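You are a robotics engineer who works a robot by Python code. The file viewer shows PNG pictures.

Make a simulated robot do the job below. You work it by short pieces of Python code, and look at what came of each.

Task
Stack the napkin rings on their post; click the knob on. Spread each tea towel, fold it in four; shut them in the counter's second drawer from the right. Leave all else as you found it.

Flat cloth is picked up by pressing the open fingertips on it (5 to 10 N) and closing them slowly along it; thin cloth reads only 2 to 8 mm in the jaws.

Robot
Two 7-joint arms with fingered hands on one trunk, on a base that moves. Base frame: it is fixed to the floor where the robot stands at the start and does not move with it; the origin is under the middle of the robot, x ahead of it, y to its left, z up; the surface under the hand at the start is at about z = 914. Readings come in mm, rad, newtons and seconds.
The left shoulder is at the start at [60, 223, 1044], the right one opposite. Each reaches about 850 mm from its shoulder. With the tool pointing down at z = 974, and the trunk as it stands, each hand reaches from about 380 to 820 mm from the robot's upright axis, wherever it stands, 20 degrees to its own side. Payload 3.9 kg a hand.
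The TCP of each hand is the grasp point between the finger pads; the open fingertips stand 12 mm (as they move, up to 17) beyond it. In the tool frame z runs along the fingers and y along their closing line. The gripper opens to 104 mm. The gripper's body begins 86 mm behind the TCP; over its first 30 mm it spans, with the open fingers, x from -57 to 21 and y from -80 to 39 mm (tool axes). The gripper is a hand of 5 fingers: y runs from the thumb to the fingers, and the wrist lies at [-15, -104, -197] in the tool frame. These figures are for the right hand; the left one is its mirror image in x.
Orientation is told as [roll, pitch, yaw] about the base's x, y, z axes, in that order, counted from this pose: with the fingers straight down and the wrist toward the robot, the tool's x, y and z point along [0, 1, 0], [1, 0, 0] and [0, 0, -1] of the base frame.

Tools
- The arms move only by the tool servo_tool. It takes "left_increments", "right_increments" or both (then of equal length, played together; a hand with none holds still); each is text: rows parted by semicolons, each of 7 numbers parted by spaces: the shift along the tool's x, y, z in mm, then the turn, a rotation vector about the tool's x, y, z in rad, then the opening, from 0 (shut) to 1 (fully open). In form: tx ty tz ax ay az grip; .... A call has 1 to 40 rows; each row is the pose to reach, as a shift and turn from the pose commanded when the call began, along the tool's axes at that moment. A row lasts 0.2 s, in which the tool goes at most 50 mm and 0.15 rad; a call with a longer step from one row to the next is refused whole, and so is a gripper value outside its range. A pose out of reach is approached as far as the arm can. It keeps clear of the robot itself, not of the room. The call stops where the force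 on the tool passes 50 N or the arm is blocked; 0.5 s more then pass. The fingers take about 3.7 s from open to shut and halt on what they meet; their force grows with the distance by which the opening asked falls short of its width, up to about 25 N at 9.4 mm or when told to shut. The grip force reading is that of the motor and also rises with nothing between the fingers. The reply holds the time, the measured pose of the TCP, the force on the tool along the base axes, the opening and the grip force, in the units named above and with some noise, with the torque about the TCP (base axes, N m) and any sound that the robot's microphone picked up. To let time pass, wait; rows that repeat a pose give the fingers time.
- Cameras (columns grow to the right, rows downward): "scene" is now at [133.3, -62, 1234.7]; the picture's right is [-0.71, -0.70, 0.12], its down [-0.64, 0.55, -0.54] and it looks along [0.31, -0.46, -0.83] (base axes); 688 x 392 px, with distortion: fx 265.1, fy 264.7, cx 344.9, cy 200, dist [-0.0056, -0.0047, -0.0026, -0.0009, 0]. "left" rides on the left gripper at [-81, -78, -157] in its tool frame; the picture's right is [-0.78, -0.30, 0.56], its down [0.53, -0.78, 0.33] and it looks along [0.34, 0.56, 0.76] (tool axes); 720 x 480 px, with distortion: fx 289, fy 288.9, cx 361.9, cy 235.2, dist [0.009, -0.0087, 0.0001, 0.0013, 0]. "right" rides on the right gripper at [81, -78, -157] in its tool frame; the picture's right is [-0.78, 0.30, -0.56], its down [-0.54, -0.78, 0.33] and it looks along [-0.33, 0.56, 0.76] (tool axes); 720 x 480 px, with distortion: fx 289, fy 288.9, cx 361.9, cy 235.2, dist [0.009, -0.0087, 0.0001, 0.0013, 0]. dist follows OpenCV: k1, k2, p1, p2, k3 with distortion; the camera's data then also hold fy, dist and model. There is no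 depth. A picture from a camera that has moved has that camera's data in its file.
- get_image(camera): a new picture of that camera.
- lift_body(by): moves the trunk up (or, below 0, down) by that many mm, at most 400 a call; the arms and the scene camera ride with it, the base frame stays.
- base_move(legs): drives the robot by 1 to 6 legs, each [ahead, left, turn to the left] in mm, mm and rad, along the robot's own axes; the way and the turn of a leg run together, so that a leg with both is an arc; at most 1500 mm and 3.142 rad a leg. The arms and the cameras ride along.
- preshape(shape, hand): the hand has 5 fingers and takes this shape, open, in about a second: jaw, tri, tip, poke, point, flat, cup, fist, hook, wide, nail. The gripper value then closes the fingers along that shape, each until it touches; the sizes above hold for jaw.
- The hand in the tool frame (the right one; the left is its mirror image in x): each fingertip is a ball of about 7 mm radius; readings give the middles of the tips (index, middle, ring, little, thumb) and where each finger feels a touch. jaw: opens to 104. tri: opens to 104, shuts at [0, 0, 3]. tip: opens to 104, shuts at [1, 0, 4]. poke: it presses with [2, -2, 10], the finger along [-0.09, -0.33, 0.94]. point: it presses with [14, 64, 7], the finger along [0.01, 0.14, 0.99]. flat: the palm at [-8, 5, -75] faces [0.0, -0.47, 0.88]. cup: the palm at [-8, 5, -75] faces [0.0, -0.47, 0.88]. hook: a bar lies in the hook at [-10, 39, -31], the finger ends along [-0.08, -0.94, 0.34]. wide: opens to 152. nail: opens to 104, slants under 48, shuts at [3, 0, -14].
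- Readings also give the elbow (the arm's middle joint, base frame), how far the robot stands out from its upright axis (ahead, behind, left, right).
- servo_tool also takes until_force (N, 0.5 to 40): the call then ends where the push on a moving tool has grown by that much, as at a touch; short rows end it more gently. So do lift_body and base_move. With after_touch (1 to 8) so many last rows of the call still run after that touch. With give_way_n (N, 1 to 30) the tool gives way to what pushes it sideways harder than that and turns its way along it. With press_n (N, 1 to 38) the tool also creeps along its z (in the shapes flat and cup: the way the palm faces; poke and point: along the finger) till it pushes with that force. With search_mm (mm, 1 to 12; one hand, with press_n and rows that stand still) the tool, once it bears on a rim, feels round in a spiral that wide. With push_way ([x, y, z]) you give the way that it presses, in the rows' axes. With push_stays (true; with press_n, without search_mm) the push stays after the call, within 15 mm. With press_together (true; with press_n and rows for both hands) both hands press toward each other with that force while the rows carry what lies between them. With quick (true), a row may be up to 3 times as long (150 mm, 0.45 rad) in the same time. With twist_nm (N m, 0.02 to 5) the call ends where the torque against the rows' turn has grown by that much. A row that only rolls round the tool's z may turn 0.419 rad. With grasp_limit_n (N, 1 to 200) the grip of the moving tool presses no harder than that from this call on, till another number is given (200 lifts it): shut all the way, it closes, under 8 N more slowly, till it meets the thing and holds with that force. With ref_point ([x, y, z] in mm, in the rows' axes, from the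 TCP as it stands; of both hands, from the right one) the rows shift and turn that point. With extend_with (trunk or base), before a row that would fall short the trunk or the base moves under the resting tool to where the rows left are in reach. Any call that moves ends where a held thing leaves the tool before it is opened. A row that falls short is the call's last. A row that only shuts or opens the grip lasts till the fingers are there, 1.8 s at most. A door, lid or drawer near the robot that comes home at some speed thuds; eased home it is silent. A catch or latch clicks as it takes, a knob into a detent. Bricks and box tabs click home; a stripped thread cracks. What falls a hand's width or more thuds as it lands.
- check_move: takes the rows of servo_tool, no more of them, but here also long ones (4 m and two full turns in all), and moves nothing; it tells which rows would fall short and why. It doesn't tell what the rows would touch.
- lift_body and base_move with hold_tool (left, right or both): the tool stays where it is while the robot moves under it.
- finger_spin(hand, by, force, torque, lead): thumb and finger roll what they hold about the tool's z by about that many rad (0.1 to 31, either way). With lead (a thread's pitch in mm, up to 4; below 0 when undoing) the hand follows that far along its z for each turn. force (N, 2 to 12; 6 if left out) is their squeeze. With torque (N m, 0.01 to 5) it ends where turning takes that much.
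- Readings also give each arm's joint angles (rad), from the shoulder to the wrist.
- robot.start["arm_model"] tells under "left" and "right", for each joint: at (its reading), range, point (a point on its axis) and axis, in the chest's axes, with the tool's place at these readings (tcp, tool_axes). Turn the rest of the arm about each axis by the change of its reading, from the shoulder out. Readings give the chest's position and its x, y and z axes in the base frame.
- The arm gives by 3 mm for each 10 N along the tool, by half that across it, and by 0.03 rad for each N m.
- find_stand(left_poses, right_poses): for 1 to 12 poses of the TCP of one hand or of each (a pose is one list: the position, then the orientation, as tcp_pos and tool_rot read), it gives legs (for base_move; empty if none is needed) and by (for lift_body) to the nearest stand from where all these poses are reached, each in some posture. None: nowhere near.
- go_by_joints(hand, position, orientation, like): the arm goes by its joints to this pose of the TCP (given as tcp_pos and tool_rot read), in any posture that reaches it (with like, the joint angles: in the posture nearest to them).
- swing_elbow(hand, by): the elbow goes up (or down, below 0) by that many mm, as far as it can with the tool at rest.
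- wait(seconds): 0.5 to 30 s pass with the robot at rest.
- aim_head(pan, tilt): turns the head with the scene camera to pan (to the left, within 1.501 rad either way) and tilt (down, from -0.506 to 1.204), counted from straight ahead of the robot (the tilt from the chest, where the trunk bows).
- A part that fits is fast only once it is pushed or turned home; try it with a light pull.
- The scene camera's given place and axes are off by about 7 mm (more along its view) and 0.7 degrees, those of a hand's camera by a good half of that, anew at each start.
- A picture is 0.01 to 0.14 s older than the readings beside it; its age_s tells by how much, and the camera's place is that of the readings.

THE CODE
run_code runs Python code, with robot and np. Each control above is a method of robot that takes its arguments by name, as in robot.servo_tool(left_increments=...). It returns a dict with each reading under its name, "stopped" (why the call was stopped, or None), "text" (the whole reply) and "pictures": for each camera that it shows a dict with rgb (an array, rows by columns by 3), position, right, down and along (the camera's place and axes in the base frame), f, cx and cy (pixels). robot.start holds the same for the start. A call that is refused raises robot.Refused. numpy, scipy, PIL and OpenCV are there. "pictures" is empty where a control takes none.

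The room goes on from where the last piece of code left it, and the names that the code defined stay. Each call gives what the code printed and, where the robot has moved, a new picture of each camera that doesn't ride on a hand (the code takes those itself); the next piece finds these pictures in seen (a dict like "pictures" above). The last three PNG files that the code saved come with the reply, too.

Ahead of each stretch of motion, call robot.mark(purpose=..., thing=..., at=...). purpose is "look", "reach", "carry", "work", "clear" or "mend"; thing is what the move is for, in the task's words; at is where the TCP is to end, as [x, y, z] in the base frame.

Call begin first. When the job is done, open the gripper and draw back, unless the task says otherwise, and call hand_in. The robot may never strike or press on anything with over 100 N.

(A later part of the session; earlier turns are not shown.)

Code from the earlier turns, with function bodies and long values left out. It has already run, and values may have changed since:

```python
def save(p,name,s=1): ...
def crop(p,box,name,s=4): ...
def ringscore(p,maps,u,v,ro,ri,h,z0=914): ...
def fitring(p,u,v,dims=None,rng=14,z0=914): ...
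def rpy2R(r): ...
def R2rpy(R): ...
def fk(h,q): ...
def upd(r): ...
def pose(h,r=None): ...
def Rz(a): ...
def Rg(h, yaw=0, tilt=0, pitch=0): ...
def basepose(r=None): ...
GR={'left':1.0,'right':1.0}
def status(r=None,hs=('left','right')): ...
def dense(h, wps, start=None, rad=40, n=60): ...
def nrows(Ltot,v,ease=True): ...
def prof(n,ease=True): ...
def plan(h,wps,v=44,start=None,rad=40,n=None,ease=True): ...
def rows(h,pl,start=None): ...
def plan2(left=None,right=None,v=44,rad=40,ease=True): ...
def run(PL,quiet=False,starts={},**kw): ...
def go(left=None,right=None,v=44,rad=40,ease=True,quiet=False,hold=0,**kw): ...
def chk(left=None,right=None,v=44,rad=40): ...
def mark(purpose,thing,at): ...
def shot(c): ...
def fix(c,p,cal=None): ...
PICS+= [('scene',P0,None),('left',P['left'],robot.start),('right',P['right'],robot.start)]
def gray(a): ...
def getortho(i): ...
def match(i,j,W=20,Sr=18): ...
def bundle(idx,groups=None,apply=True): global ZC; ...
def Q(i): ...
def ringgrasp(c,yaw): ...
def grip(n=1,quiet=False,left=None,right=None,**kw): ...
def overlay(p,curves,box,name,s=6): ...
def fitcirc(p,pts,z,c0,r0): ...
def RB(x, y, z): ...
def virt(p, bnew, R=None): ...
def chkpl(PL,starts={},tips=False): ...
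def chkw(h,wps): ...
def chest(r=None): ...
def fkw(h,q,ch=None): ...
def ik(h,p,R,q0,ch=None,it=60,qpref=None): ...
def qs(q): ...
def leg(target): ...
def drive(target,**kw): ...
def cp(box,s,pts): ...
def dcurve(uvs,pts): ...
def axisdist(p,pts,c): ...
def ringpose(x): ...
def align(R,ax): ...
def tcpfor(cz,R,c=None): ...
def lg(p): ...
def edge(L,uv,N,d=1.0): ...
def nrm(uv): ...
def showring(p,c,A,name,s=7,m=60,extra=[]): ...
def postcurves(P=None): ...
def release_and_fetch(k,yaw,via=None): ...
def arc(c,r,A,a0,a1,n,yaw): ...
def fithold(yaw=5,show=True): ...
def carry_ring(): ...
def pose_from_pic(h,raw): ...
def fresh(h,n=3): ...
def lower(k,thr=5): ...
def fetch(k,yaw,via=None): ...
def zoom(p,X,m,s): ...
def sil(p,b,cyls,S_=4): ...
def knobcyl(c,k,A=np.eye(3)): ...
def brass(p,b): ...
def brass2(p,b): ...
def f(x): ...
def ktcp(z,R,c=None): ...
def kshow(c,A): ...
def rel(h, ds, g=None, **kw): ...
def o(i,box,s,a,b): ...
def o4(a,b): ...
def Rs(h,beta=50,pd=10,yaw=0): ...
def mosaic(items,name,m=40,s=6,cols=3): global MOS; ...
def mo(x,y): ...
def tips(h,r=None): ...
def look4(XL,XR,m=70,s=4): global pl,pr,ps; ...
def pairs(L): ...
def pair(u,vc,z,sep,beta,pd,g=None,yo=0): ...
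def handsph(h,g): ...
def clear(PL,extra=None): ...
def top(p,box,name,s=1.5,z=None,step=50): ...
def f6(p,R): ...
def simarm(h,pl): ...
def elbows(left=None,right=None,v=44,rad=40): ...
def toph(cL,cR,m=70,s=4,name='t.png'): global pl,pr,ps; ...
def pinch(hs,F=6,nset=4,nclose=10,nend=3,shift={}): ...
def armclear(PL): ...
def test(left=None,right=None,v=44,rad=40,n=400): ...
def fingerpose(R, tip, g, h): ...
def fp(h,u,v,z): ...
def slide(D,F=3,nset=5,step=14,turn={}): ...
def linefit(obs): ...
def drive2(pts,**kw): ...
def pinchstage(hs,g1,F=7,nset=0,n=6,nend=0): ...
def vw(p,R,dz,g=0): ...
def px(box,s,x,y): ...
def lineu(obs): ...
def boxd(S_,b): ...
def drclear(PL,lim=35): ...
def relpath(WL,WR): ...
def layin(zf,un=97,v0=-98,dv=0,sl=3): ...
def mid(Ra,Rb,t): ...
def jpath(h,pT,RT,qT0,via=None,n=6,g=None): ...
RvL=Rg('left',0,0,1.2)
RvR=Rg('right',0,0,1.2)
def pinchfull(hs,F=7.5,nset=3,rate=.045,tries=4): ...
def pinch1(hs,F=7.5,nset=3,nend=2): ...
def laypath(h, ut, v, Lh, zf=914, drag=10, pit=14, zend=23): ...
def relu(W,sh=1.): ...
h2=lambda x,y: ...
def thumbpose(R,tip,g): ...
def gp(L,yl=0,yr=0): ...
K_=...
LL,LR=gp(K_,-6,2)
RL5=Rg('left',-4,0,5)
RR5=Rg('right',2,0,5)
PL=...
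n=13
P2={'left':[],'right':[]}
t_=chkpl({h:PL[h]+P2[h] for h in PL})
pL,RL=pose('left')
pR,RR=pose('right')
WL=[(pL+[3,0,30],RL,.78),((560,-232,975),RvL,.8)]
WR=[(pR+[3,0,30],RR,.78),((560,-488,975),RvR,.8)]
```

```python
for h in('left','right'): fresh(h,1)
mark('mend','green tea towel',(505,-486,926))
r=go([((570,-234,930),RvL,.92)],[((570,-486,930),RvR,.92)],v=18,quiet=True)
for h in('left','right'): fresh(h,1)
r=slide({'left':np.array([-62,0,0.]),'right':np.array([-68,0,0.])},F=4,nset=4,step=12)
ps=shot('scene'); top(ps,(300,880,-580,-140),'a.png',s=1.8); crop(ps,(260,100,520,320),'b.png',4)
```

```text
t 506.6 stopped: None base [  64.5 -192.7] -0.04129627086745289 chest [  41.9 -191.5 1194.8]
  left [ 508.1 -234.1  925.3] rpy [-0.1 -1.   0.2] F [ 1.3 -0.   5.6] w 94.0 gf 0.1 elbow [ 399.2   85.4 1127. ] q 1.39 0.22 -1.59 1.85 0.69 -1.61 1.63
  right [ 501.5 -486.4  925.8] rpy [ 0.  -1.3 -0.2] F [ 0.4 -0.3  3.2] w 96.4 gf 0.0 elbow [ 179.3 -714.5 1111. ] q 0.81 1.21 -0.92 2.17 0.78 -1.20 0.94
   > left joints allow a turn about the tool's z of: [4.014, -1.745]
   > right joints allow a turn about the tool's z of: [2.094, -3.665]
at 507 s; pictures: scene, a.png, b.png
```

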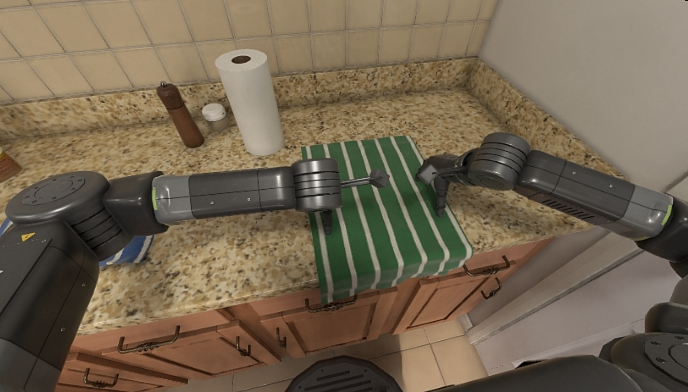

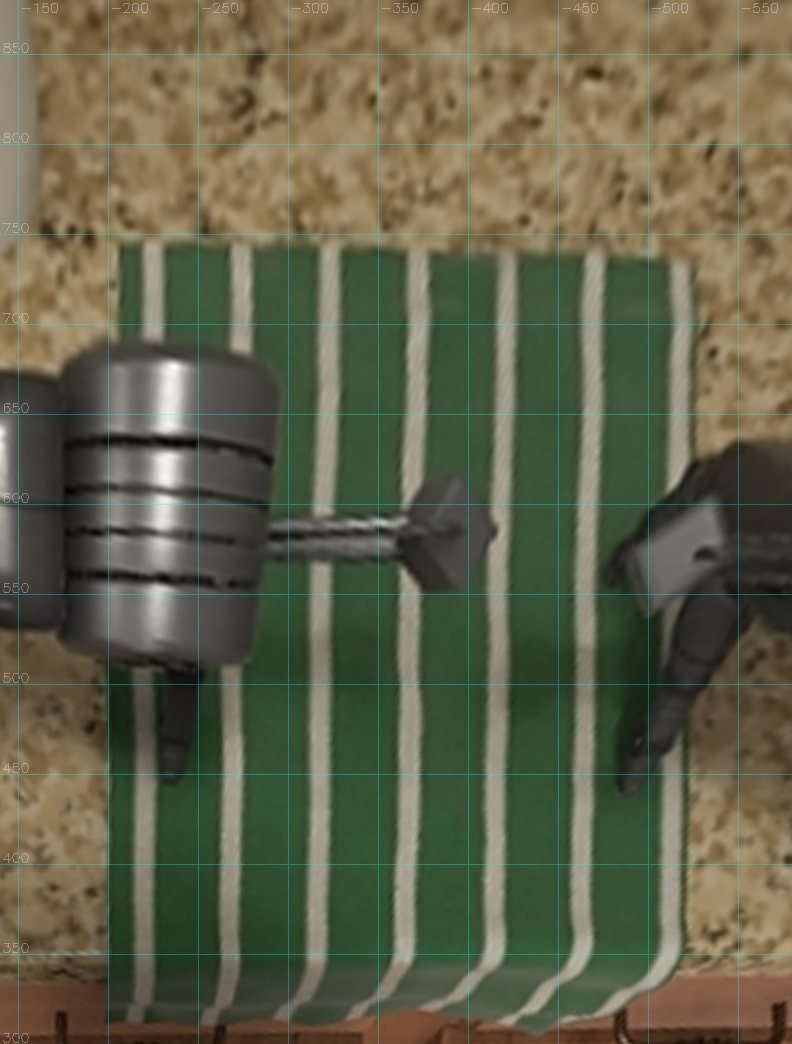

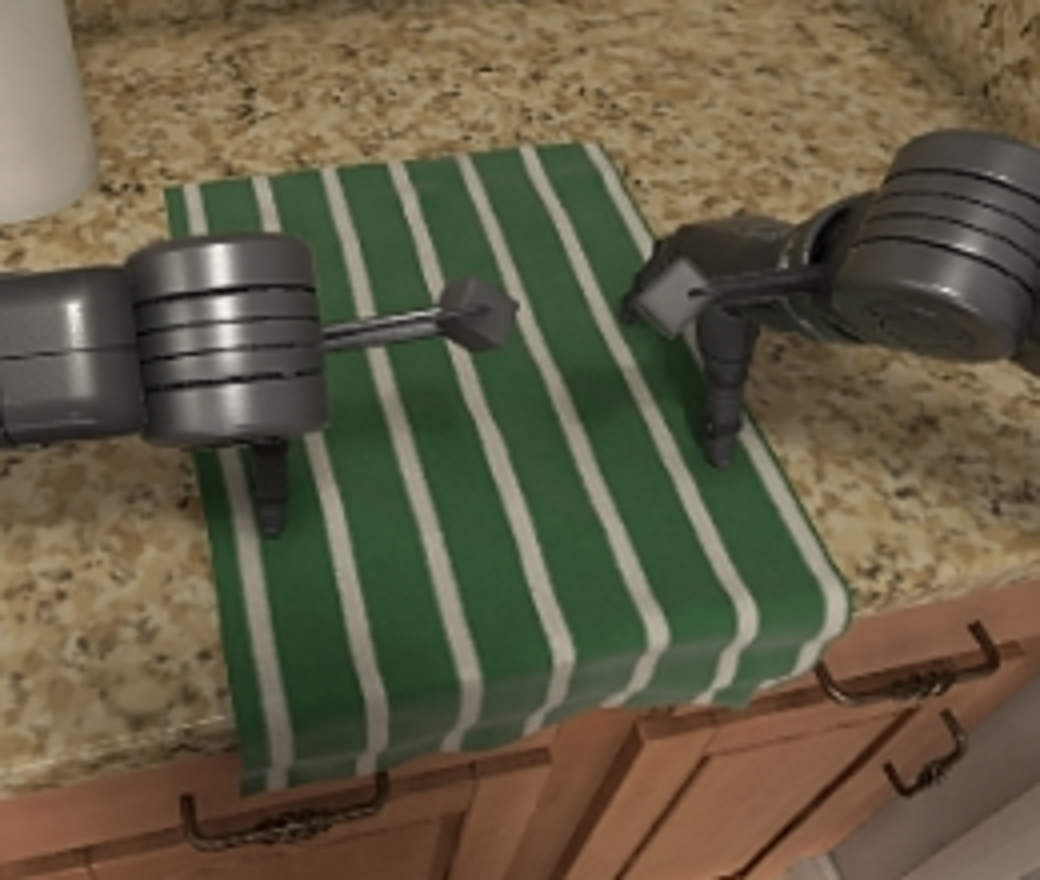

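```python
for h in('left','right'): fresh(h,1)
mark('work','green tea towel',(622,-486,926))
r=slide({'left':np.array([113,0,0.]),'right':np.array([121,0,0.])},F=4,nset=1,step=12)
for h in('left','right'): fresh(h,1)
pL,RL=pose('left'); pR,RR=pose('right')
mark('clear','green tea towel',(612,-486,950))
r=go([(pL+[0,0,14],RL,.88),((612,-234,950),RvL,.8)],[(pR+[0,0,14],RR,.88),((612,-486,950),RvR,.8)],v=12,rad=8)
ps=shot('scene'); pl=shot('left'); pr=shot('right'); top(ps,(300,900,-580,-140),'a.png',s=1.7); top(pl,(560,900,-400,-160),'b.png',s=2.5,step=20); top(pr,(560,900,-560,-320),'c.png',s=2.5,step=20)
```

```text
t 511.2 stopped: None base [  64.5 -192.7] -0.04129627086745289 chest [  42.6 -191.5 1194.8]
  left [ 620.5 -235.   925.8] rpy [ 0.  -0.9  0.2] F [-0.6  0.5  3.4] w 92.0 gf 0.1 elbow [ 402.6   63.5 1131. ] q 1.40 0.16 -1.53 1.42 0.73 -1.37 1.34
  right [ 622.3 -486.1  926.1] rpy [-0. -1. -0.] F [-0.1 -0.3  3.3] w 96.4 gf 0.1 elbow [ 260.7 -662.1 1080. ] q 0.98 0.91 -0.93 1.70 0.81 -1.20 0.68
   > left joints allow a turn about the tool's z of: [2.094, -1.396]
   > right joints allow a turn about the tool's z of: [2.618, -2.094]
t 512.2 stopped: stopped in row 3 (right hand): the held thing left the tool; the commanded pose is now the measured one base [  64.5 -192.7] -0.04129627086745289 chest [  42.8 -191.6 1194.7]
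  left [ 614.7 -234.4  944.3] rpy [-0.  -1.2  0.1] F [ 0.2 -0.1  0.3] w 88.0 gf 11.9 elbow [ 403.4   67.9 1139. ] q 1.42 0.17 -1.51 1.47 0.75 -1.42 1.35
  right [ 615.5 -486.4  944.8] rpy [-0.  -1.3 -0. ] F [-0.3 -0.3  0.9] w 87.8 gf 0.1 elbow [ 259.  -666.8 1086. ] q 0.99 0.93 -0.91 1.74 0.84 -1.24 0.69
   > left joints allow a turn about the tool's z of: [2.094, -1.396]
   > right joints allow a turn about the tool's z of: [2.793, -2.269]
   > stopped in row 3 (right hand): the held thing left the tool; the commanded pose is now the measured one
at 512 s; pictures: scene, a.png, b.png, c.png
```

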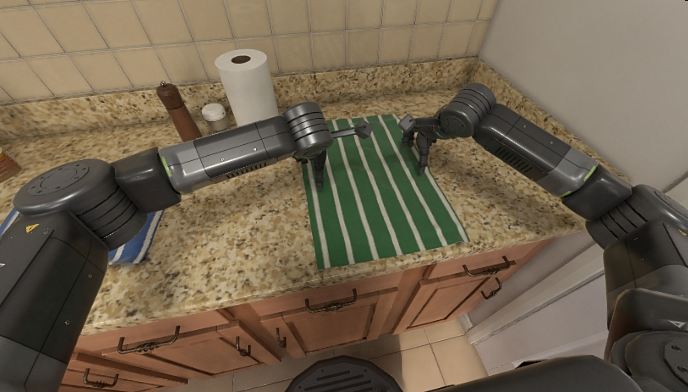

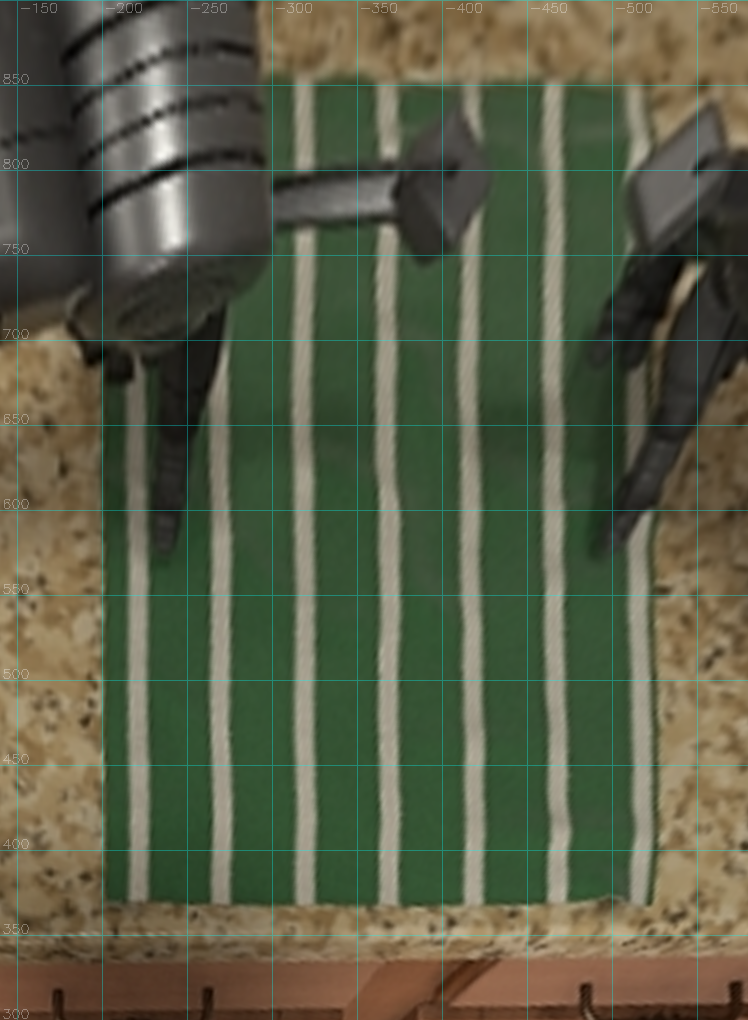

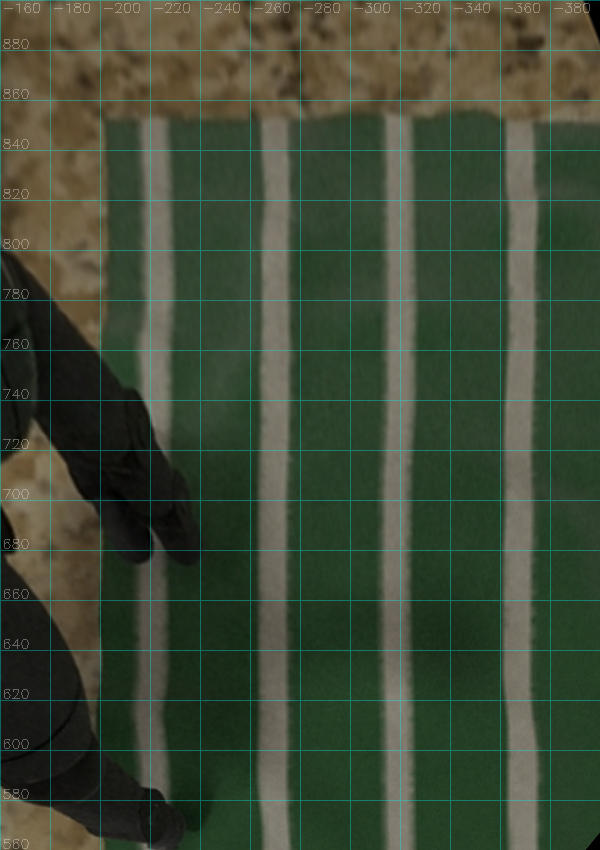

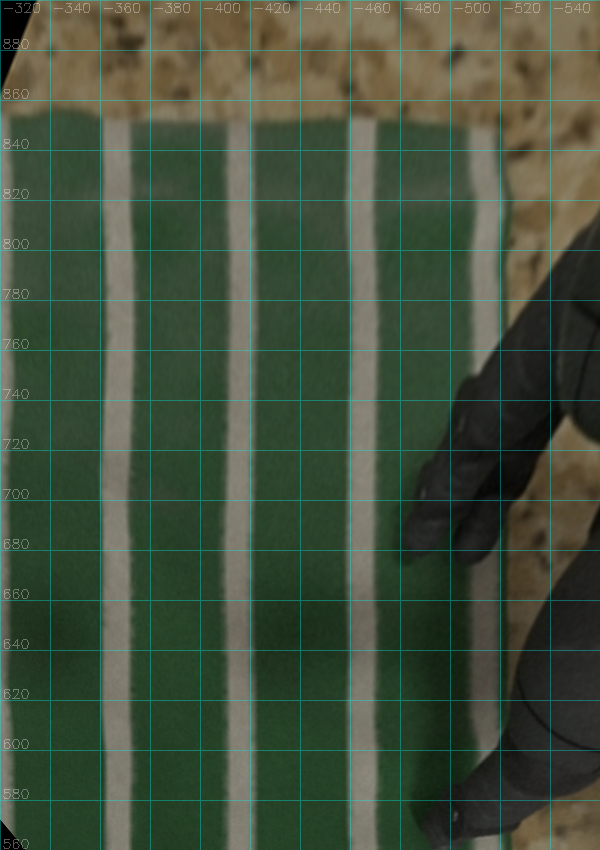

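```python
for h in('left','right'): fresh(h,2)
R1L=Rg('left',0,0,1); R1R=Rg('right',0,0,1)
mark('reach','green tea towel',(610,-491,926))
GR['left']=GR['right']=.8
r=go([((610,-234,931),R1L,.76)],[((610,-491,931),R1R,.76)],v=10,quiet=True); print(r['stopped'],r['left_gripper_width'],r['right_gripper_width'])
r=pinch1(('left','right'),F=9.5,nset=4,nend=3)
for h in('left','right'): print(tips(h)[[0,1,4]].round(1))
ps=shot('scene'); pl=shot('left'); pr=shot('right'); top(ps,(300,900,-580,-140),'a.png',s=1.7); top(pl,(560,900,-400,-160),'b.png',s=2.5,step=20); top(pr,(560,900,-560,-320),'c.png',s=2.5,step=20)
```

```text
None 78.0 82.0
t 519.0 stopped: None base [  64.5 -192.7] -0.04129627086745289 chest [  40.8 -190.9 1194.8]
  left [ 610.  -234.5  925.3] rpy [-0.2 -1.2  0.1] F [-0.3 -0.3  9.4] w 0.0 gf 25.2 elbow [ 401.2   68.3 1127. ] q 1.38 0.17 -1.52 1.47 0.71 -1.40 1.36
  right [ 609.6 -490.9  926.9] rpy [ 0.1 -1.5 -0. ] F [-1.7  0.3  9.3] w 0.0 gf 24.8 elbow [ 249.4 -669.7 1080. ] q 0.95 0.95 -0.91 1.75 0.81 -1.20 0.69
   > left joints allow a turn about the tool's z of: [2.094, -1.396]
   > right joints allow a turn about the tool's z of: [2.967, -2.269]
[[ 604.8 -241.7  923.3]
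 [ 603.3 -224.6  924.1]
 [ 591.6 -237.1  922.6]]
[[ 612.4 -482.6  923. ]
 [ 612.5 -499.4  922.4]
 [ 600.2 -490.2  924. ]]
at 519 s; pictures: scene, a.png, b.png, c.png
```

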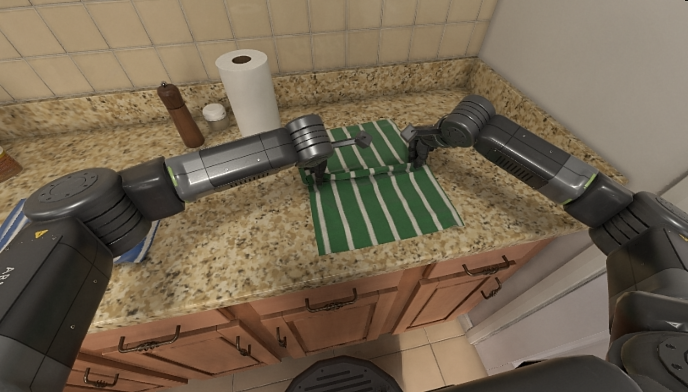

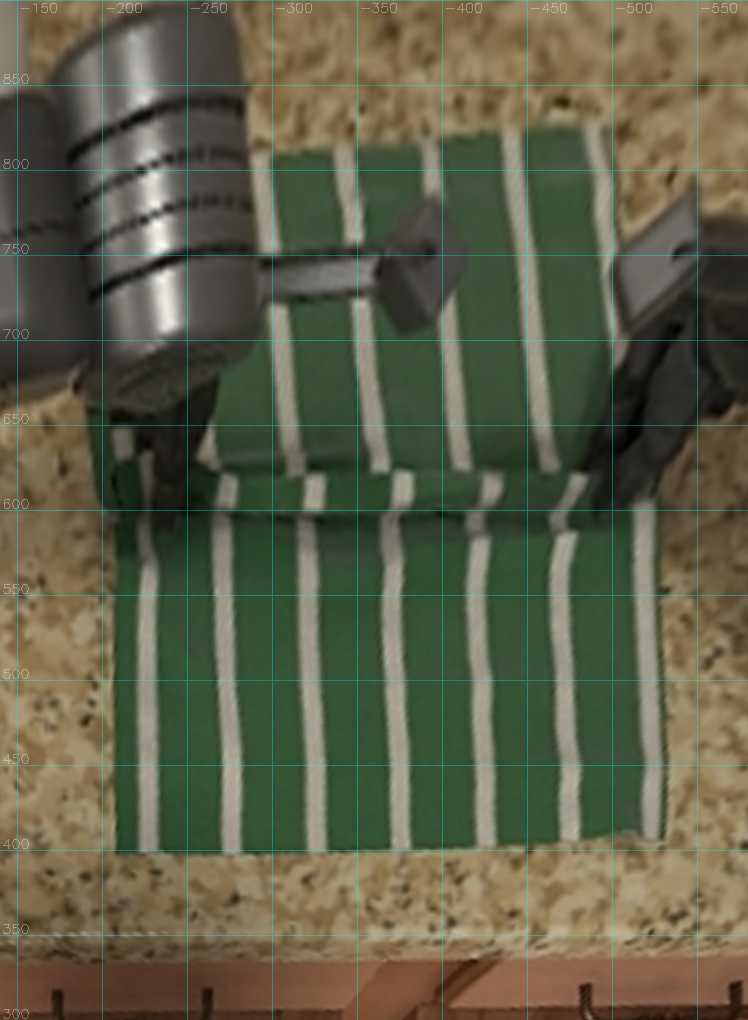

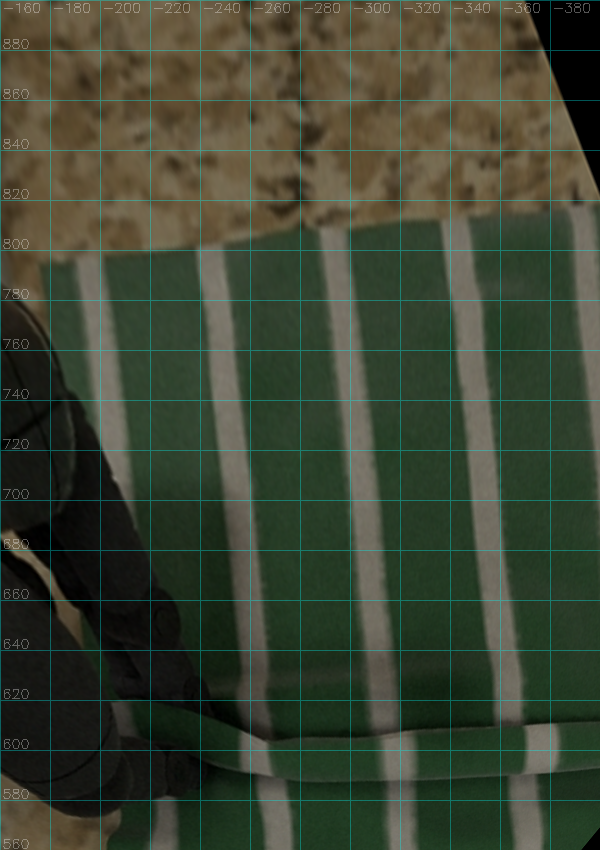

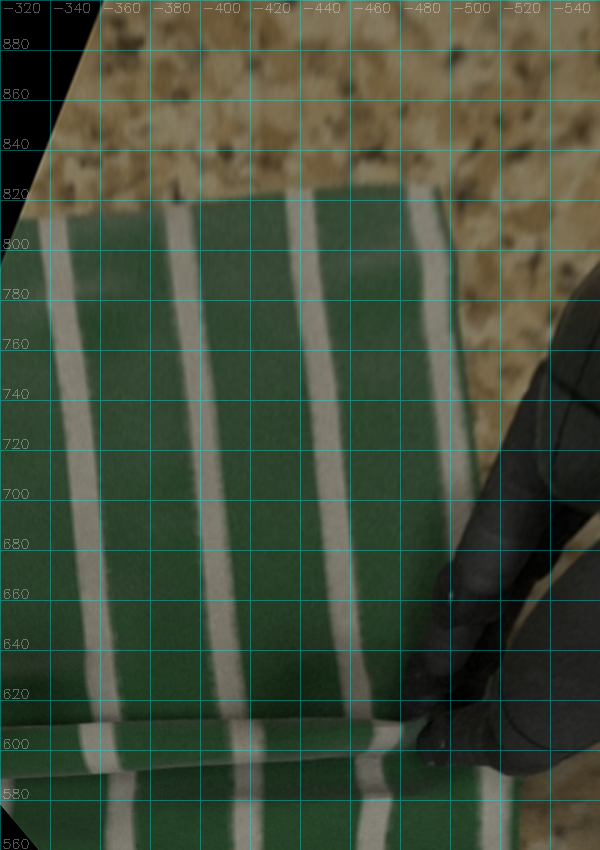

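```python
def reach(h,p_,R_,bn,seed):
    q_,M=virt(p_,bn,R_); q,e,pts=ik(h,q_,M,seed); return round(e,1),qs(q)
sL=[1.16,.26,-.81,.95,1.43,-1.45,-1.07]; sR=[1.24,.39,-1.36,1.75,1.48,-1.05,-.34]
for bn in[(65,239,0),(65,200,-15),(65,180,-20),(65,160,0)]:
    for un in(440,):
        print(bn,'L far',reach('left',(un+185,-70,926),Rg('left',-90,0,1),bn,sL),'R near',reach('right',(un,-70,926),Rg('right',90,0,1),bn,sR))
        print(bn,'L near',reach('left',(un,-70,926),Rg('left',-90,0,1),bn,sL),'R far',reach('right',(un+185,-70,926),Rg('right',90,0,1),bn,sR))
```

```text
(65, 239, 0) L far (np.float64(289.3), '1.40 -0.39 -0.89 0.04 1.29 -1.06 -1.03') R near (np.float64(0.0), '0.69 1.20 -0.68 1.77 1.91 -1.38 -1.19')
(65, 239, 0) L near (np.float64(0.0), '1.22 -0.39 -1.30 0.99 1.24 -1.07 -0.31') R far (np.float64(0.0), '1.19 0.61 -0.77 0.77 1.61 -1.67 -1.51')
(65, 200, -15) L far (np.float64(0.3), '1.41 -0.34 -0.64 0.14 1.13 -1.12 -1.03') R near (np.float64(0.0), '1.05 0.77 -0.99 1.60 1.79 -1.46 -1.14')
(65, 200, -15) L near (np.float64(0.0), '1.20 0.06 -1.29 1.45 1.15 -1.10 -0.01') R far (np.float64(17.8), '1.35 0.09 -0.61 0.34 1.26 -1.68 -1.68')
(65, 180, -20) L far (np.float64(0.0), '1.25 0.01 -0.93 0.75 1.28 -1.18 -0.70') R near (np.float64(0.0), '1.10 0.63 -1.05 1.54 1.77 -1.47 -1.12')
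(65, 180, -20) L near (np.float64(0.0), '1.17 0.22 -1.26 1.61 1.12 -1.12 0.07') R far (np.float64(29.8), '1.46 -0.10 -0.78 0.06 1.40 -1.61 -1.79')
(65, 160, 0) L far (np.float64(162.2), '1.43 -0.39 -0.77 0.04 1.26 -1.13 -1.14') R near (np.float64(0.0), '0.80 1.09 -0.81 1.90 1.80 -1.30 -0.96')
(65, 160, 0) L near (np.float64(0.0), '1.20 -0.12 -1.32 1.35 1.25 -1.10 -0.21') R far (np.float64(0.0), '1.16 0.57 -0.84 0.96 1.64 -1.57 -1.32')
at 519 s; pictures: none, as the robot has not moved
```

```python
for h in('left','right'): fresh(h,2)
WL=[((604,-234,1000),RvL,0),((615,-225,1130),RvL,0),((650,-130,1168),RvL,0),((688,58,1160),RvL,0)]
WR=[((610,-491,1002),RvR,0),((620,-482,1138),RvR,0),((652,-387,1178),RvR,0),((688,-199,1170),RvR,0)]
if test(WL,WR,v=24,rad=60):
    mark('work','green tea towel',WR[-1][0])
    r=go(WL,WR,v=24,rad=60)
    r=upd(robot.aim_head(pan=0.12,tilt=0.85))
    ps=shot('scene'); pl=shot('left'); pr=shot('right'); crop(ps,(180,20,460,240),'a.png',4); save(pl,'b.png'); save(pr,'c.png')
```

```text
23 rows: every row is in reach {'l:counter': 0, 'r:counter': 2} {}
t 524.9 stopped: None base [  64.5 -192.7] -0.04129627086745289 chest [  44.  -188.5 1196.4]
  left [ 689.4   58.2 1155.1] rpy [ 0.4 -1.2  0.1] F [ 0.1  0.  -0.3] w 0.0 gf 25.1 elbow [ 348.   222.5 1225. ] q 1.68 0.67 -1.18 1.33 1.13 -1.46 0.59
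  right [ 689.5 -197.7 1163.3] rpy [-0.  -0.9 -0. ] F [-0.1 -0.2  0.4] w 0.0 gf 24.9 elbow [ 407.8 -420.1 1218. ] q 1.63 0.07 -1.01 1.08 0.79 -1.64 0.79
   > left joints allow a turn about the tool's z of: [1.222, -1.571]
   > right joints allow a turn about the tool's z of: [0.873, -1.222]
at 526 s; pictures: scene, a.png, b.png, c.png
```

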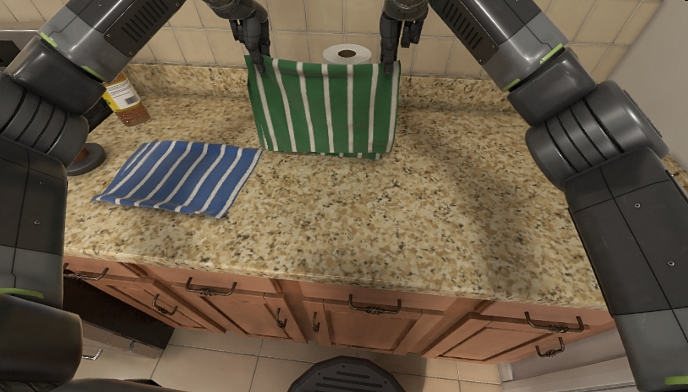

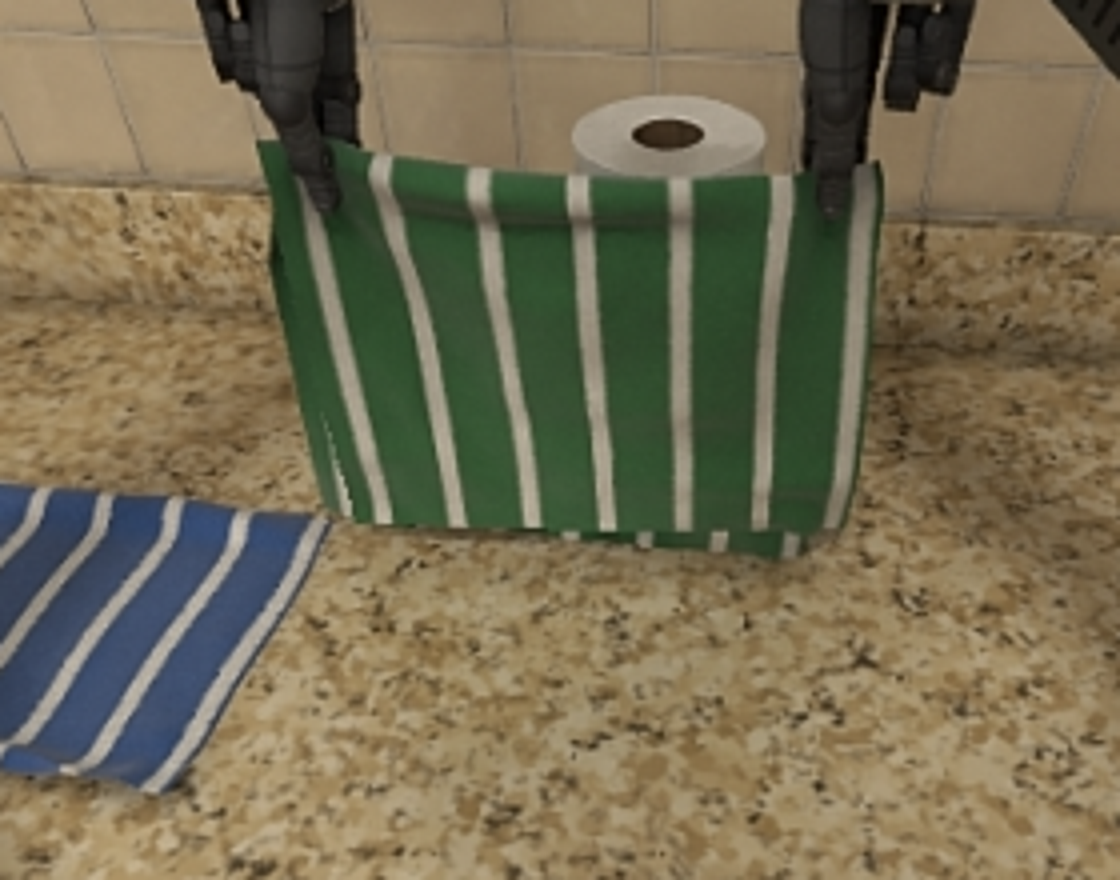

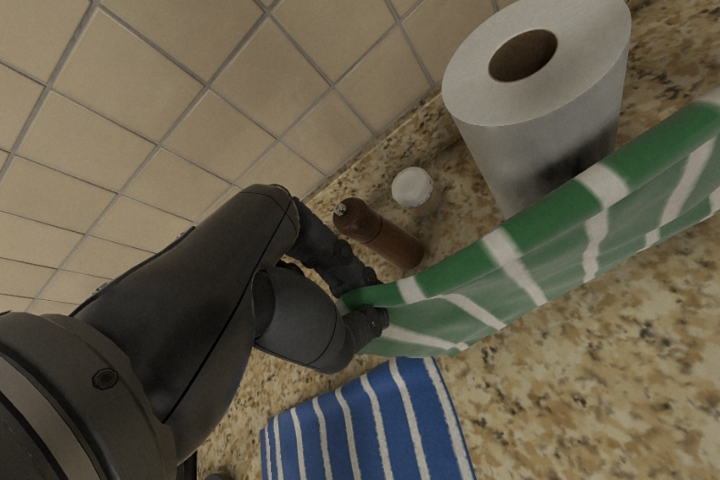

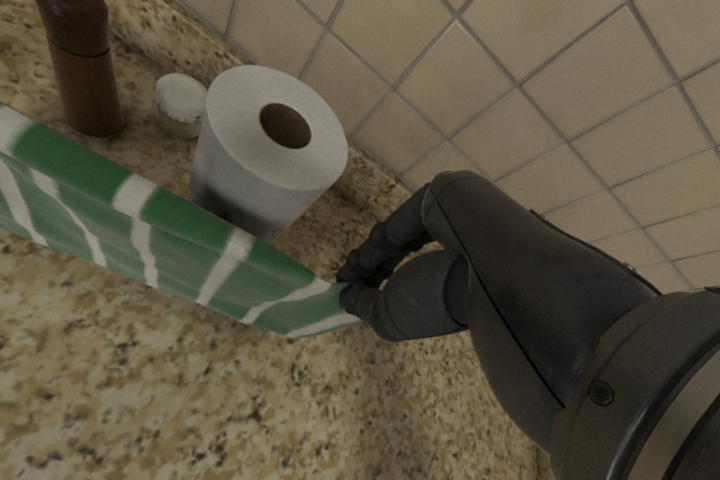

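```python
for h in('left','right'): fresh(h,2)
WL=laypath('left',692,48,202); WR=laypath('right',692,-208,212,pit=12)
PL=plan2(WL,WR,v=24); PLr={'left':relu(WL),'right':relu(WR,.9)}
PL2={h:PL[h]+PLr[h] for h in PL}
t_=chkpl(PL2); print(len(PL['left']),t_[:500],clear(PL2),armclear(PL2))
if 'short' not in t_:
    mark('work','green tea towel',WR[-1][0])
    r=run(PL)
    if not r['stopped']:
        for h in('left','right'): fresh(h,1)
        mark('clear','green tea towel',PLr['right'][-1][0])
        r=run(PLr)
    ps=shot('scene'); pl=shot('left'); pr=shot('right'); top(ps,(380,760,-300,160),'a.png',s=2); save(pl,'b.png'); save(pr,'c.png')
```

```text
16 left hand would fall short: row 23, 24, 25, 26 (row 23: joint 4 at its end (1 is at the shoulder); short by 7.0 mm and 0.0 rad; the last pose is in reach with the trunk moved by 50.0 mm; with extend_with the robot looks for a place from which the rows are in reach) {'l:counter': 9, 'r:counter': 10, 'hands': 39} {}
at 526 s; pictures: scene
```

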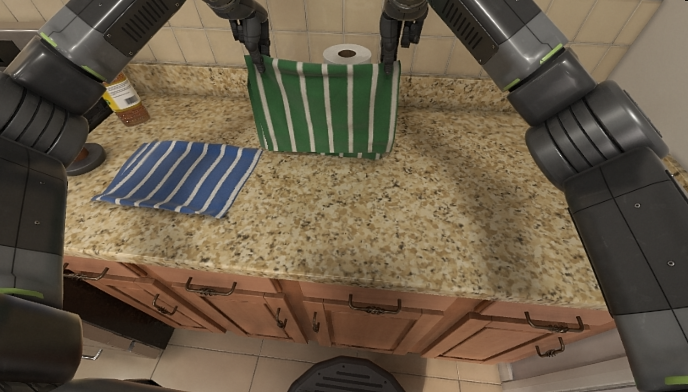

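```python
WL=laypath('left',699,48,202,pit=9); WR=laypath('right',699,-208,212,pit=11)
PL=plan2(WL,WR,v=24); PLr={'left':relu(WL,.95),'right':relu(WR,.9)}
PL2={h:PL[h]+PLr[h] for h in PL}
t_=chkpl(PL2); print(len(PL['left']),t_[:500],clear(PL2),armclear(PL2))
if 'short' not in t_:
    mark('work','green tea towel',WR[-1][0])
    r=run(PL)
    if not r['stopped']:
        for h in('left','right'): fresh(h,1)
        mark('clear','green tea towel',PLr['right'][-1][0])
        r=run(PLr)
    ps=shot('scene'); pl=shot('left'); pr=shot('right'); top(ps,(380,760,-300,160),'a.png',s=2); save(pl,'b.png'); save(pr,'c.png')
```

```text
16 every row is in reach {'l:counter': 11, 'r:counter': 11, 'hands': 39} {}
t 530.7 stopped: None base [  64.5 -192.7] -0.04129627086745289 chest [  42.  -188.4 1195.3]
  left [487.   47.7 937.3] rpy [-0.1 -8.7 -0. ] F [-0.2 -0.5  0.2] w 0.0 gf 25.1 elbow [ 210.   328.6 1132. ] q 1.10 1.18 -1.33 2.34 0.53 -1.25 1.28
  right [ 476.6 -209.7  936.4] rpy [ -0.1 -10.8   0.1] F [-0.2 -0.5  0.9] w 0.0 gf 24.6 elbow [ 350.1 -520.8 1043. ] q 1.07 0.39 -1.37 2.18 0.29 -1.82 1.45
   > left joints allow a turn about the tool's z of: [4.189, -1.571]
   > right joints allow a turn about the tool's z of: [1.222, -4.538]
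t 534.0 stopped: None base [  64.5 -192.7] -0.04129627086745289 chest [  41.6 -188.2 1195.3]
  left [446.4  48.6 974.4] rpy [-0.1 -9.2 -0. ] F [ 0.3 -0.   0. ] w 58.0 gf 0.1 elbow [ 189.8  340.3 1154. ] q 1.19 1.27 -1.32 2.51 0.61 -1.33 1.32
  right [ 436.2 -207.3  975.4] rpy [ -0.1 -11.2   0.1] F [-0.2 -0.9  0.6] w 58.0 gf 0.2 elbow [ 365.2 -504.8 1060. ] q 1.14 0.34 -1.36 2.32 0.37 -2.01 1.52
   > left joints allow a turn about the tool's z of: [4.363, 0.0]
   > right joints allow a turn about the tool's z of: [0.0, -4.712]
at 534 s; pictures: scene, a.png, b.png, c.png
```

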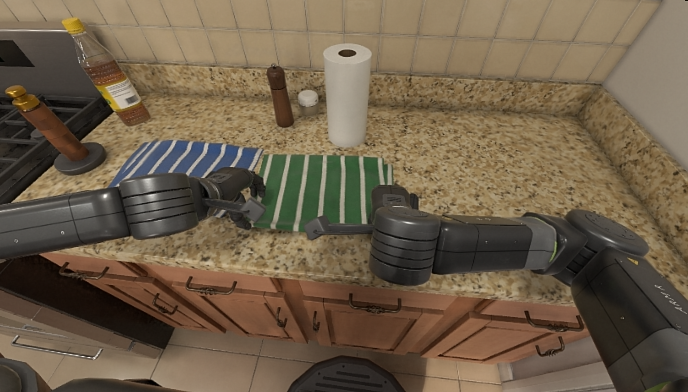

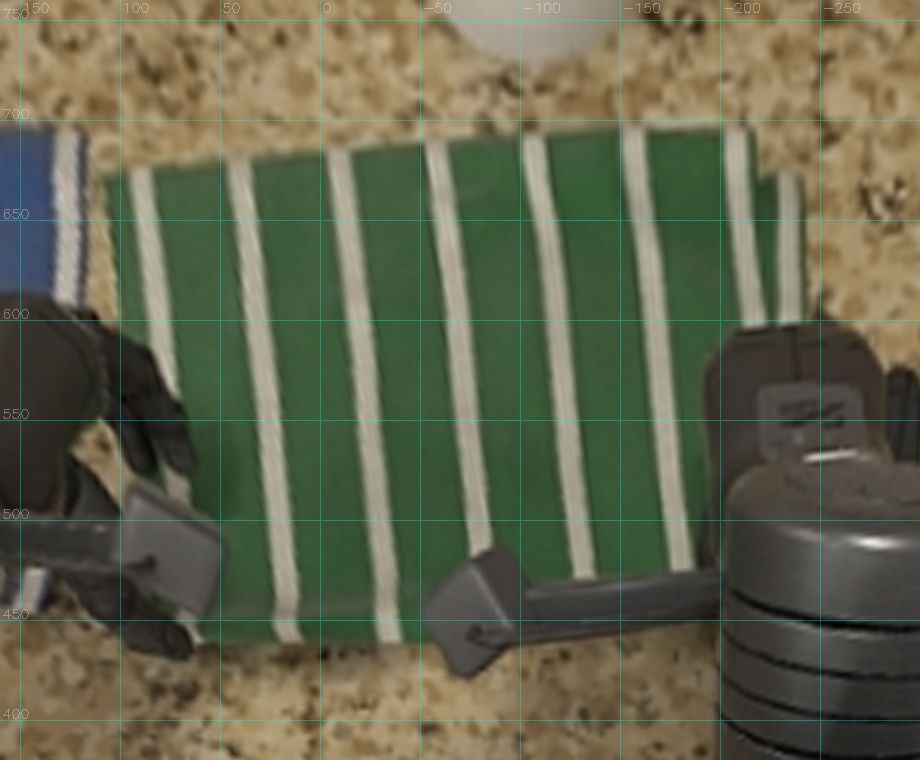

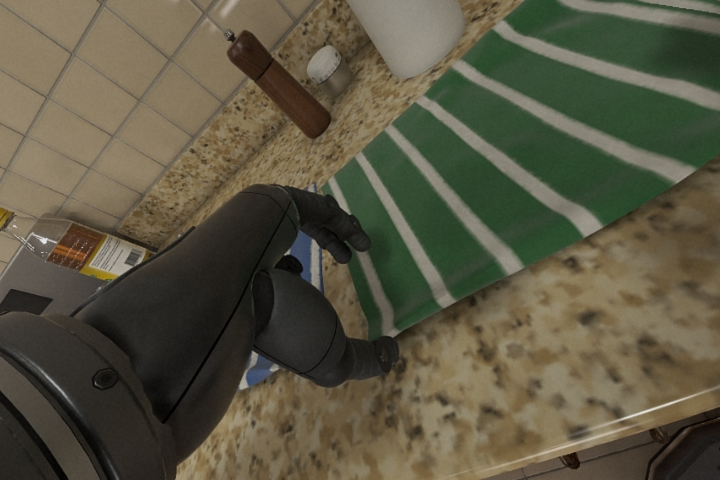

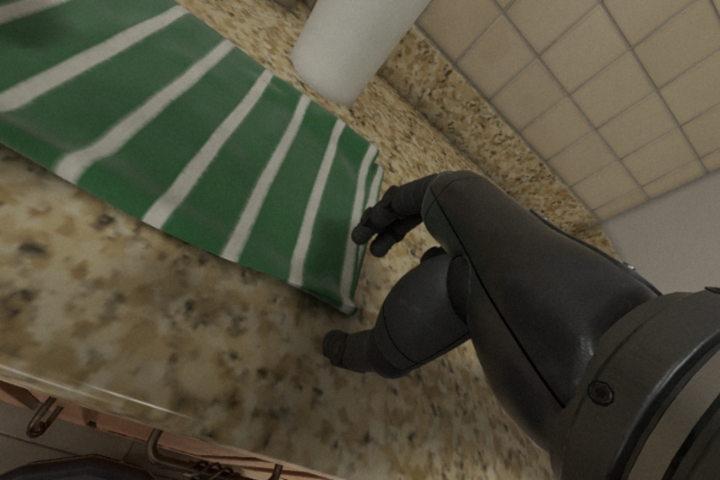

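```python
mark('reach','second drawer from the right',(117,-35,975))
r=drive((-255,-20,0))
r=upd(robot.aim_head(pan=0,tilt=0.85))
for h in('left','right'): fresh(h,2)
RH=Rg('right',0,0,70); PH=np.array([335,-190,785.5])+RH@[0,0,9]; PA=PH-RH@[0,0,35]
WR=[((190,-110,930),Rg('right',0,0,35),.45),((255,-180,830),Rg('right',0,0,64),.3),(PA,RH,.3)]
WL=[((250,170,1020),Rg('left',-45,0,5),.7),((320,70,1040),Rg('left',-88,0,1),.76)]
PL=plan2(WL,WR,v=42); print(len(PL['left']),chkpl(PL)[:600],drclear(PL,60).get('r:ctr'),clear(PL).get('hands'))
print(simarm('right',PL['right'])[::2].round(1))
ps=shot('scene'); overlay(ps,[np.array([[335,v_,785.5] for v_ in range(-279,-160,6)])],(330,170,470,240),'a.png',s=7); top(ps,(380,760,-300,520),'b.png',s=1.5)
```

```text
t 537.1 stopped: None base [-253.3  -15. ] 0.1878868471848766 chest [-272.8  -12.1 1195.3]
  left [130.7 226.4 974.3] rpy [-0.1 -9.1  0.3] F [ 0.3 -0.5  0. ] w 58.0 gf 0.1 elbow [-126.8  517.3 1153. ] q 1.19 1.27 -1.32 2.51 0.61 -1.33 1.32
  right [122.1 -29.2 974.8] rpy [ -0.1 -11.2   0.4] F [ 0.1 -0.6  0.9] w 58.0 gf 0.0 elbow [  52.4 -326.6 1060. ] q 1.14 0.34 -1.36 2.32 0.37 -2.01 1.52
14 every row is in reach 40 None
[[  45.2 -340.1 1060.8    1.1    0.4   -1.4    2.3    0.3   -2.     1.5]
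 [  21.6 -387.7 1060.4    1.1    0.6   -1.5    2.3    0.    -1.8    1.6]
 [  -5.8 -423.5 1057.3    1.1    0.7   -1.7    2.3   -0.3   -1.6    1.6]
 [ -27.9 -439.  1045.3    1.     0.7   -1.8    2.1   -0.6   -1.5    1.8]
 [ -40.2 -437.6 1028.     0.9    0.7   -1.8    1.9   -0.9   -1.5    2. ]
 [ -41.2 -419.3 1006.8    0.8    0.7   -1.8    1.6   -1.1   -1.5    2.2]
 [ -31.1 -385.5  987.9    0.8    0.5   -1.8    1.3   -1.2   -1.4    2.4]]
at 538 s; pictures: scene, a.png, b.png
```

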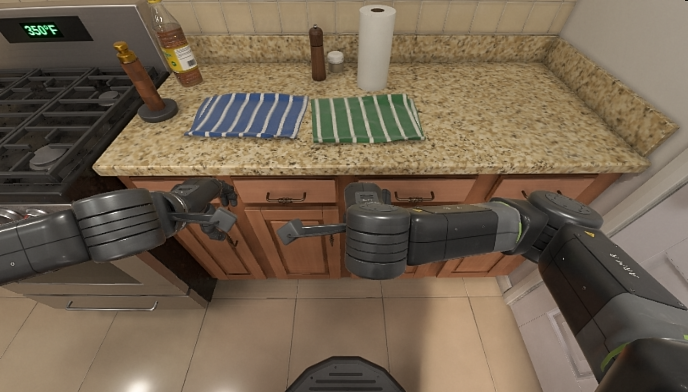

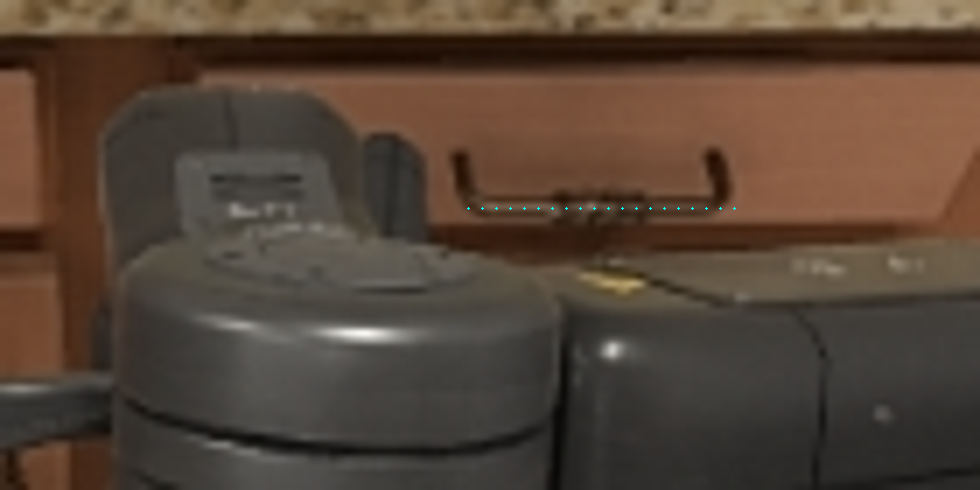

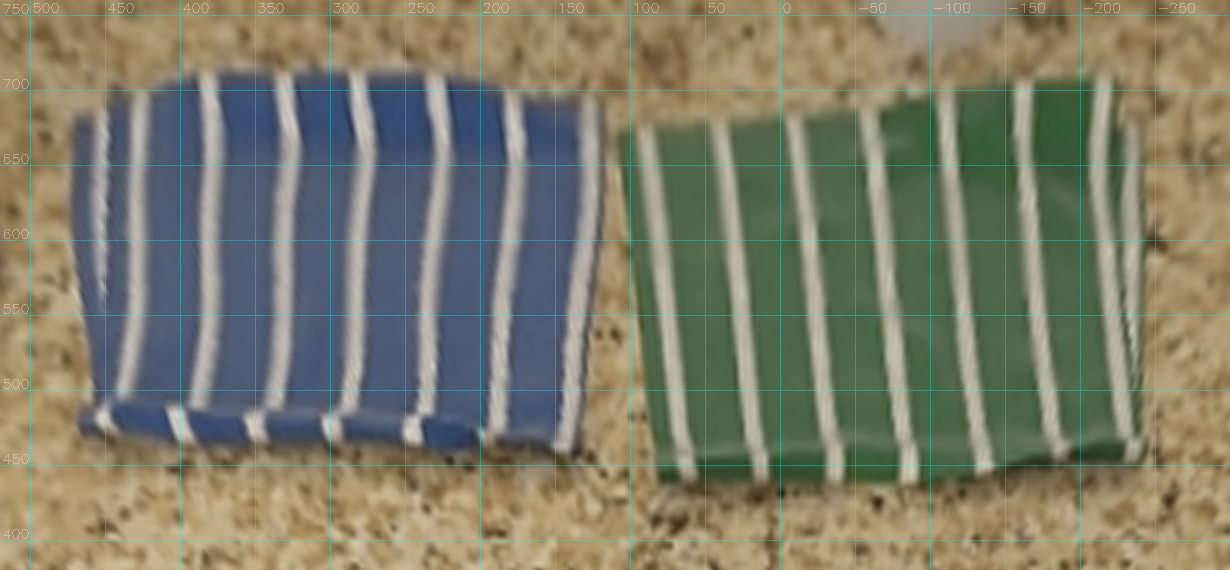

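```python
PO=PH+[-337,-2.6,0]
WP=[(PH,RH,.3),(PO,RH,0)]
WB=[(PO-RH@[0,0,38],RH,.3),((-22,-200,872),Rg('right',0,0,66),.4),((120,-170,900),Rg('right',10,0,42),.6),((150,-60,990),Rg('right',50,0,10),.76),((135,50,1040),Rg('right',90,0,1),.76)]
full=plan('right',WR+WP+WB,v=75,rad=5); print(len(full),chkpl({'right':full[:40]})[:700])
print(simarm('right',plan('right',WR+WP+WB,v=40,rad=5))[::3].round(1))
for i,(c_,p_,r_) in enumerate(PICS[:116]):
    x=pose('right',r_)[0]
    if x[2]<900: print(i,x.round(0),qs(r_['right_joint angles']))
```

```text
22 every row is in reach
[[  43.3 -345.1 1060.9    1.1    0.4   -1.4    2.3    0.3   -1.9    1.5]
 [  -9.4 -428.2 1057.9    1.1    0.7   -1.7    2.3   -0.3   -1.6    1.6]
 [ -42.  -436.1 1024.2    0.9    0.7   -1.8    1.9   -0.9   -1.4    2. ]
 [ -27.1 -370.9  981.7    0.8    0.5   -1.8    1.2   -1.2   -1.4    2.5]
 [ -52.3 -393.8  975.     0.7    0.6   -1.9    1.4   -1.2   -1.6    2.4]
 [ -95.1 -421.2  965.8    0.6    0.7   -1.9    1.6   -1.4   -1.8    2.3]
 [-140.4 -427.5  948.8    0.4    0.7   -2.     1.7   -1.5   -2.     2.2]
 [-158.5 -474.   986.5    0.4    0.9   -2.1    2.1   -1.7   -1.9    1.9]
 [-112.1 -504.3 1057.9    0.8    1.    -1.9    2.4   -1.    -1.5    1.9]
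 [ -79.9 -510.5 1114.1    1.1    1.1   -1.8    2.5   -0.4   -1.1    1.6]
 [ -34.7 -492.6 1178.2    1.5    1.    -1.8    2.4    0.4   -0.8    1.2]
 [   8.7 -444.2 1258.3    1.9    0.8   -2.     2.2    1.1   -0.6    0.7]
 [  38.9 -386.1 1293.8    2.     0.5   -2.     2.     1.8   -0.6    0. ]
 [  62.5 -344.5 1280.8    1.9    0.4   -1.8    1.8    2.    -0.8   -0.3]]
111 [ 300. -212.  799.] 0.48 0.61 -1.23 1.42 -1.38 -1.04 2.24
112 [ 300. -212.  799.] 0.48 0.61 -1.23 1.42 -1.38 -1.04 2.24
113 [ 106. -193.  781.] 0.12 0.67 -1.33 1.62 -1.73 -1.46 2.22
114 [   7. -193.  781.] -0.06 0.70 -1.39 1.69 -1.87 -1.61 2.18
at 538 s; pictures: scene
```

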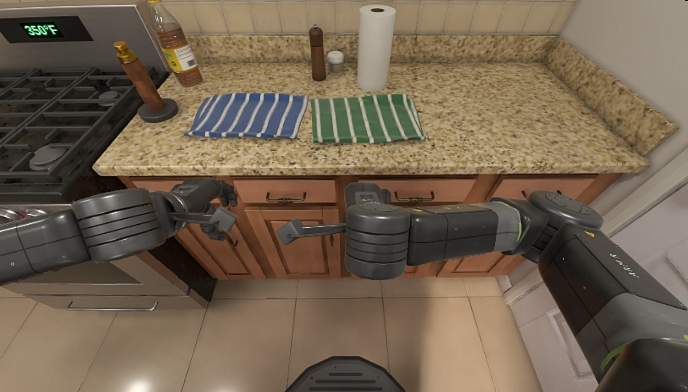

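```python
mark('reach','second drawer from the right',PH)
PL=plan2(WL,WR+[(PH-RH@[0,0,18],RH,.3)],v=42,rad=20)
r=run(PL)
fresh('right',1)
r=run({'right':[(PH-RH@[0,0,x],RH,.3) for x in(9,3,0)]})
pr=shot('right'); crop(pr,(200,140,520,400),'a.png',3); overlay(pr,[np.array([[335,v_,785.5] for v_ in range(-279,-160,6)])],(200,140,520,400),'a.png',s=3)
```

```text
t 542.0 stopped: None base [-253.3  -15. ] 0.1878868471848766 chest [-271.2  -13.6 1194.9]
  left [ 320.7   69.4 1039.6] rpy [ -0.1  -0.9 -87.6] F [ 0.   0.  -0.1] w 78.4 gf 0.1 elbow [  72.3  325.1 1172. ] q 1.50 0.41 -1.21 1.05 1.86 -1.40 -0.93
  right [ 327.7 -191.   788. ] rpy [  0.3 -69.8  -0.3] F [-0.2 -1.6  0.1] w 30.6 gf 0.1 elbow [ -21.8 -368.5  981. ] q 0.82 0.47 -1.84 1.14 -1.16 -1.41 2.50
   > left joints allow a turn about the tool's z of: [0.524, -3.491]
   > right joints allow a turn about the tool's z of: [2.443, -2.269]
t 543.0 stopped: None base [-253.3  -15. ] 0.1878868471848766 chest [-271.1  -13.5 1194.9]
  right [ 344.1 -189.1  782.1] rpy [  0.5 -70.3  -0.4] F [-0.5 -1.9  0.2] w 30.6 gf 0.0 elbow [ -17.1 -352.5  976. ] q 0.82 0.42 -1.83 1.03 -1.16 -1.38 2.56
   > right joints allow a turn about the tool's z of: [2.443, -2.269]
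at 543 s; pictures: scene, a.png
```

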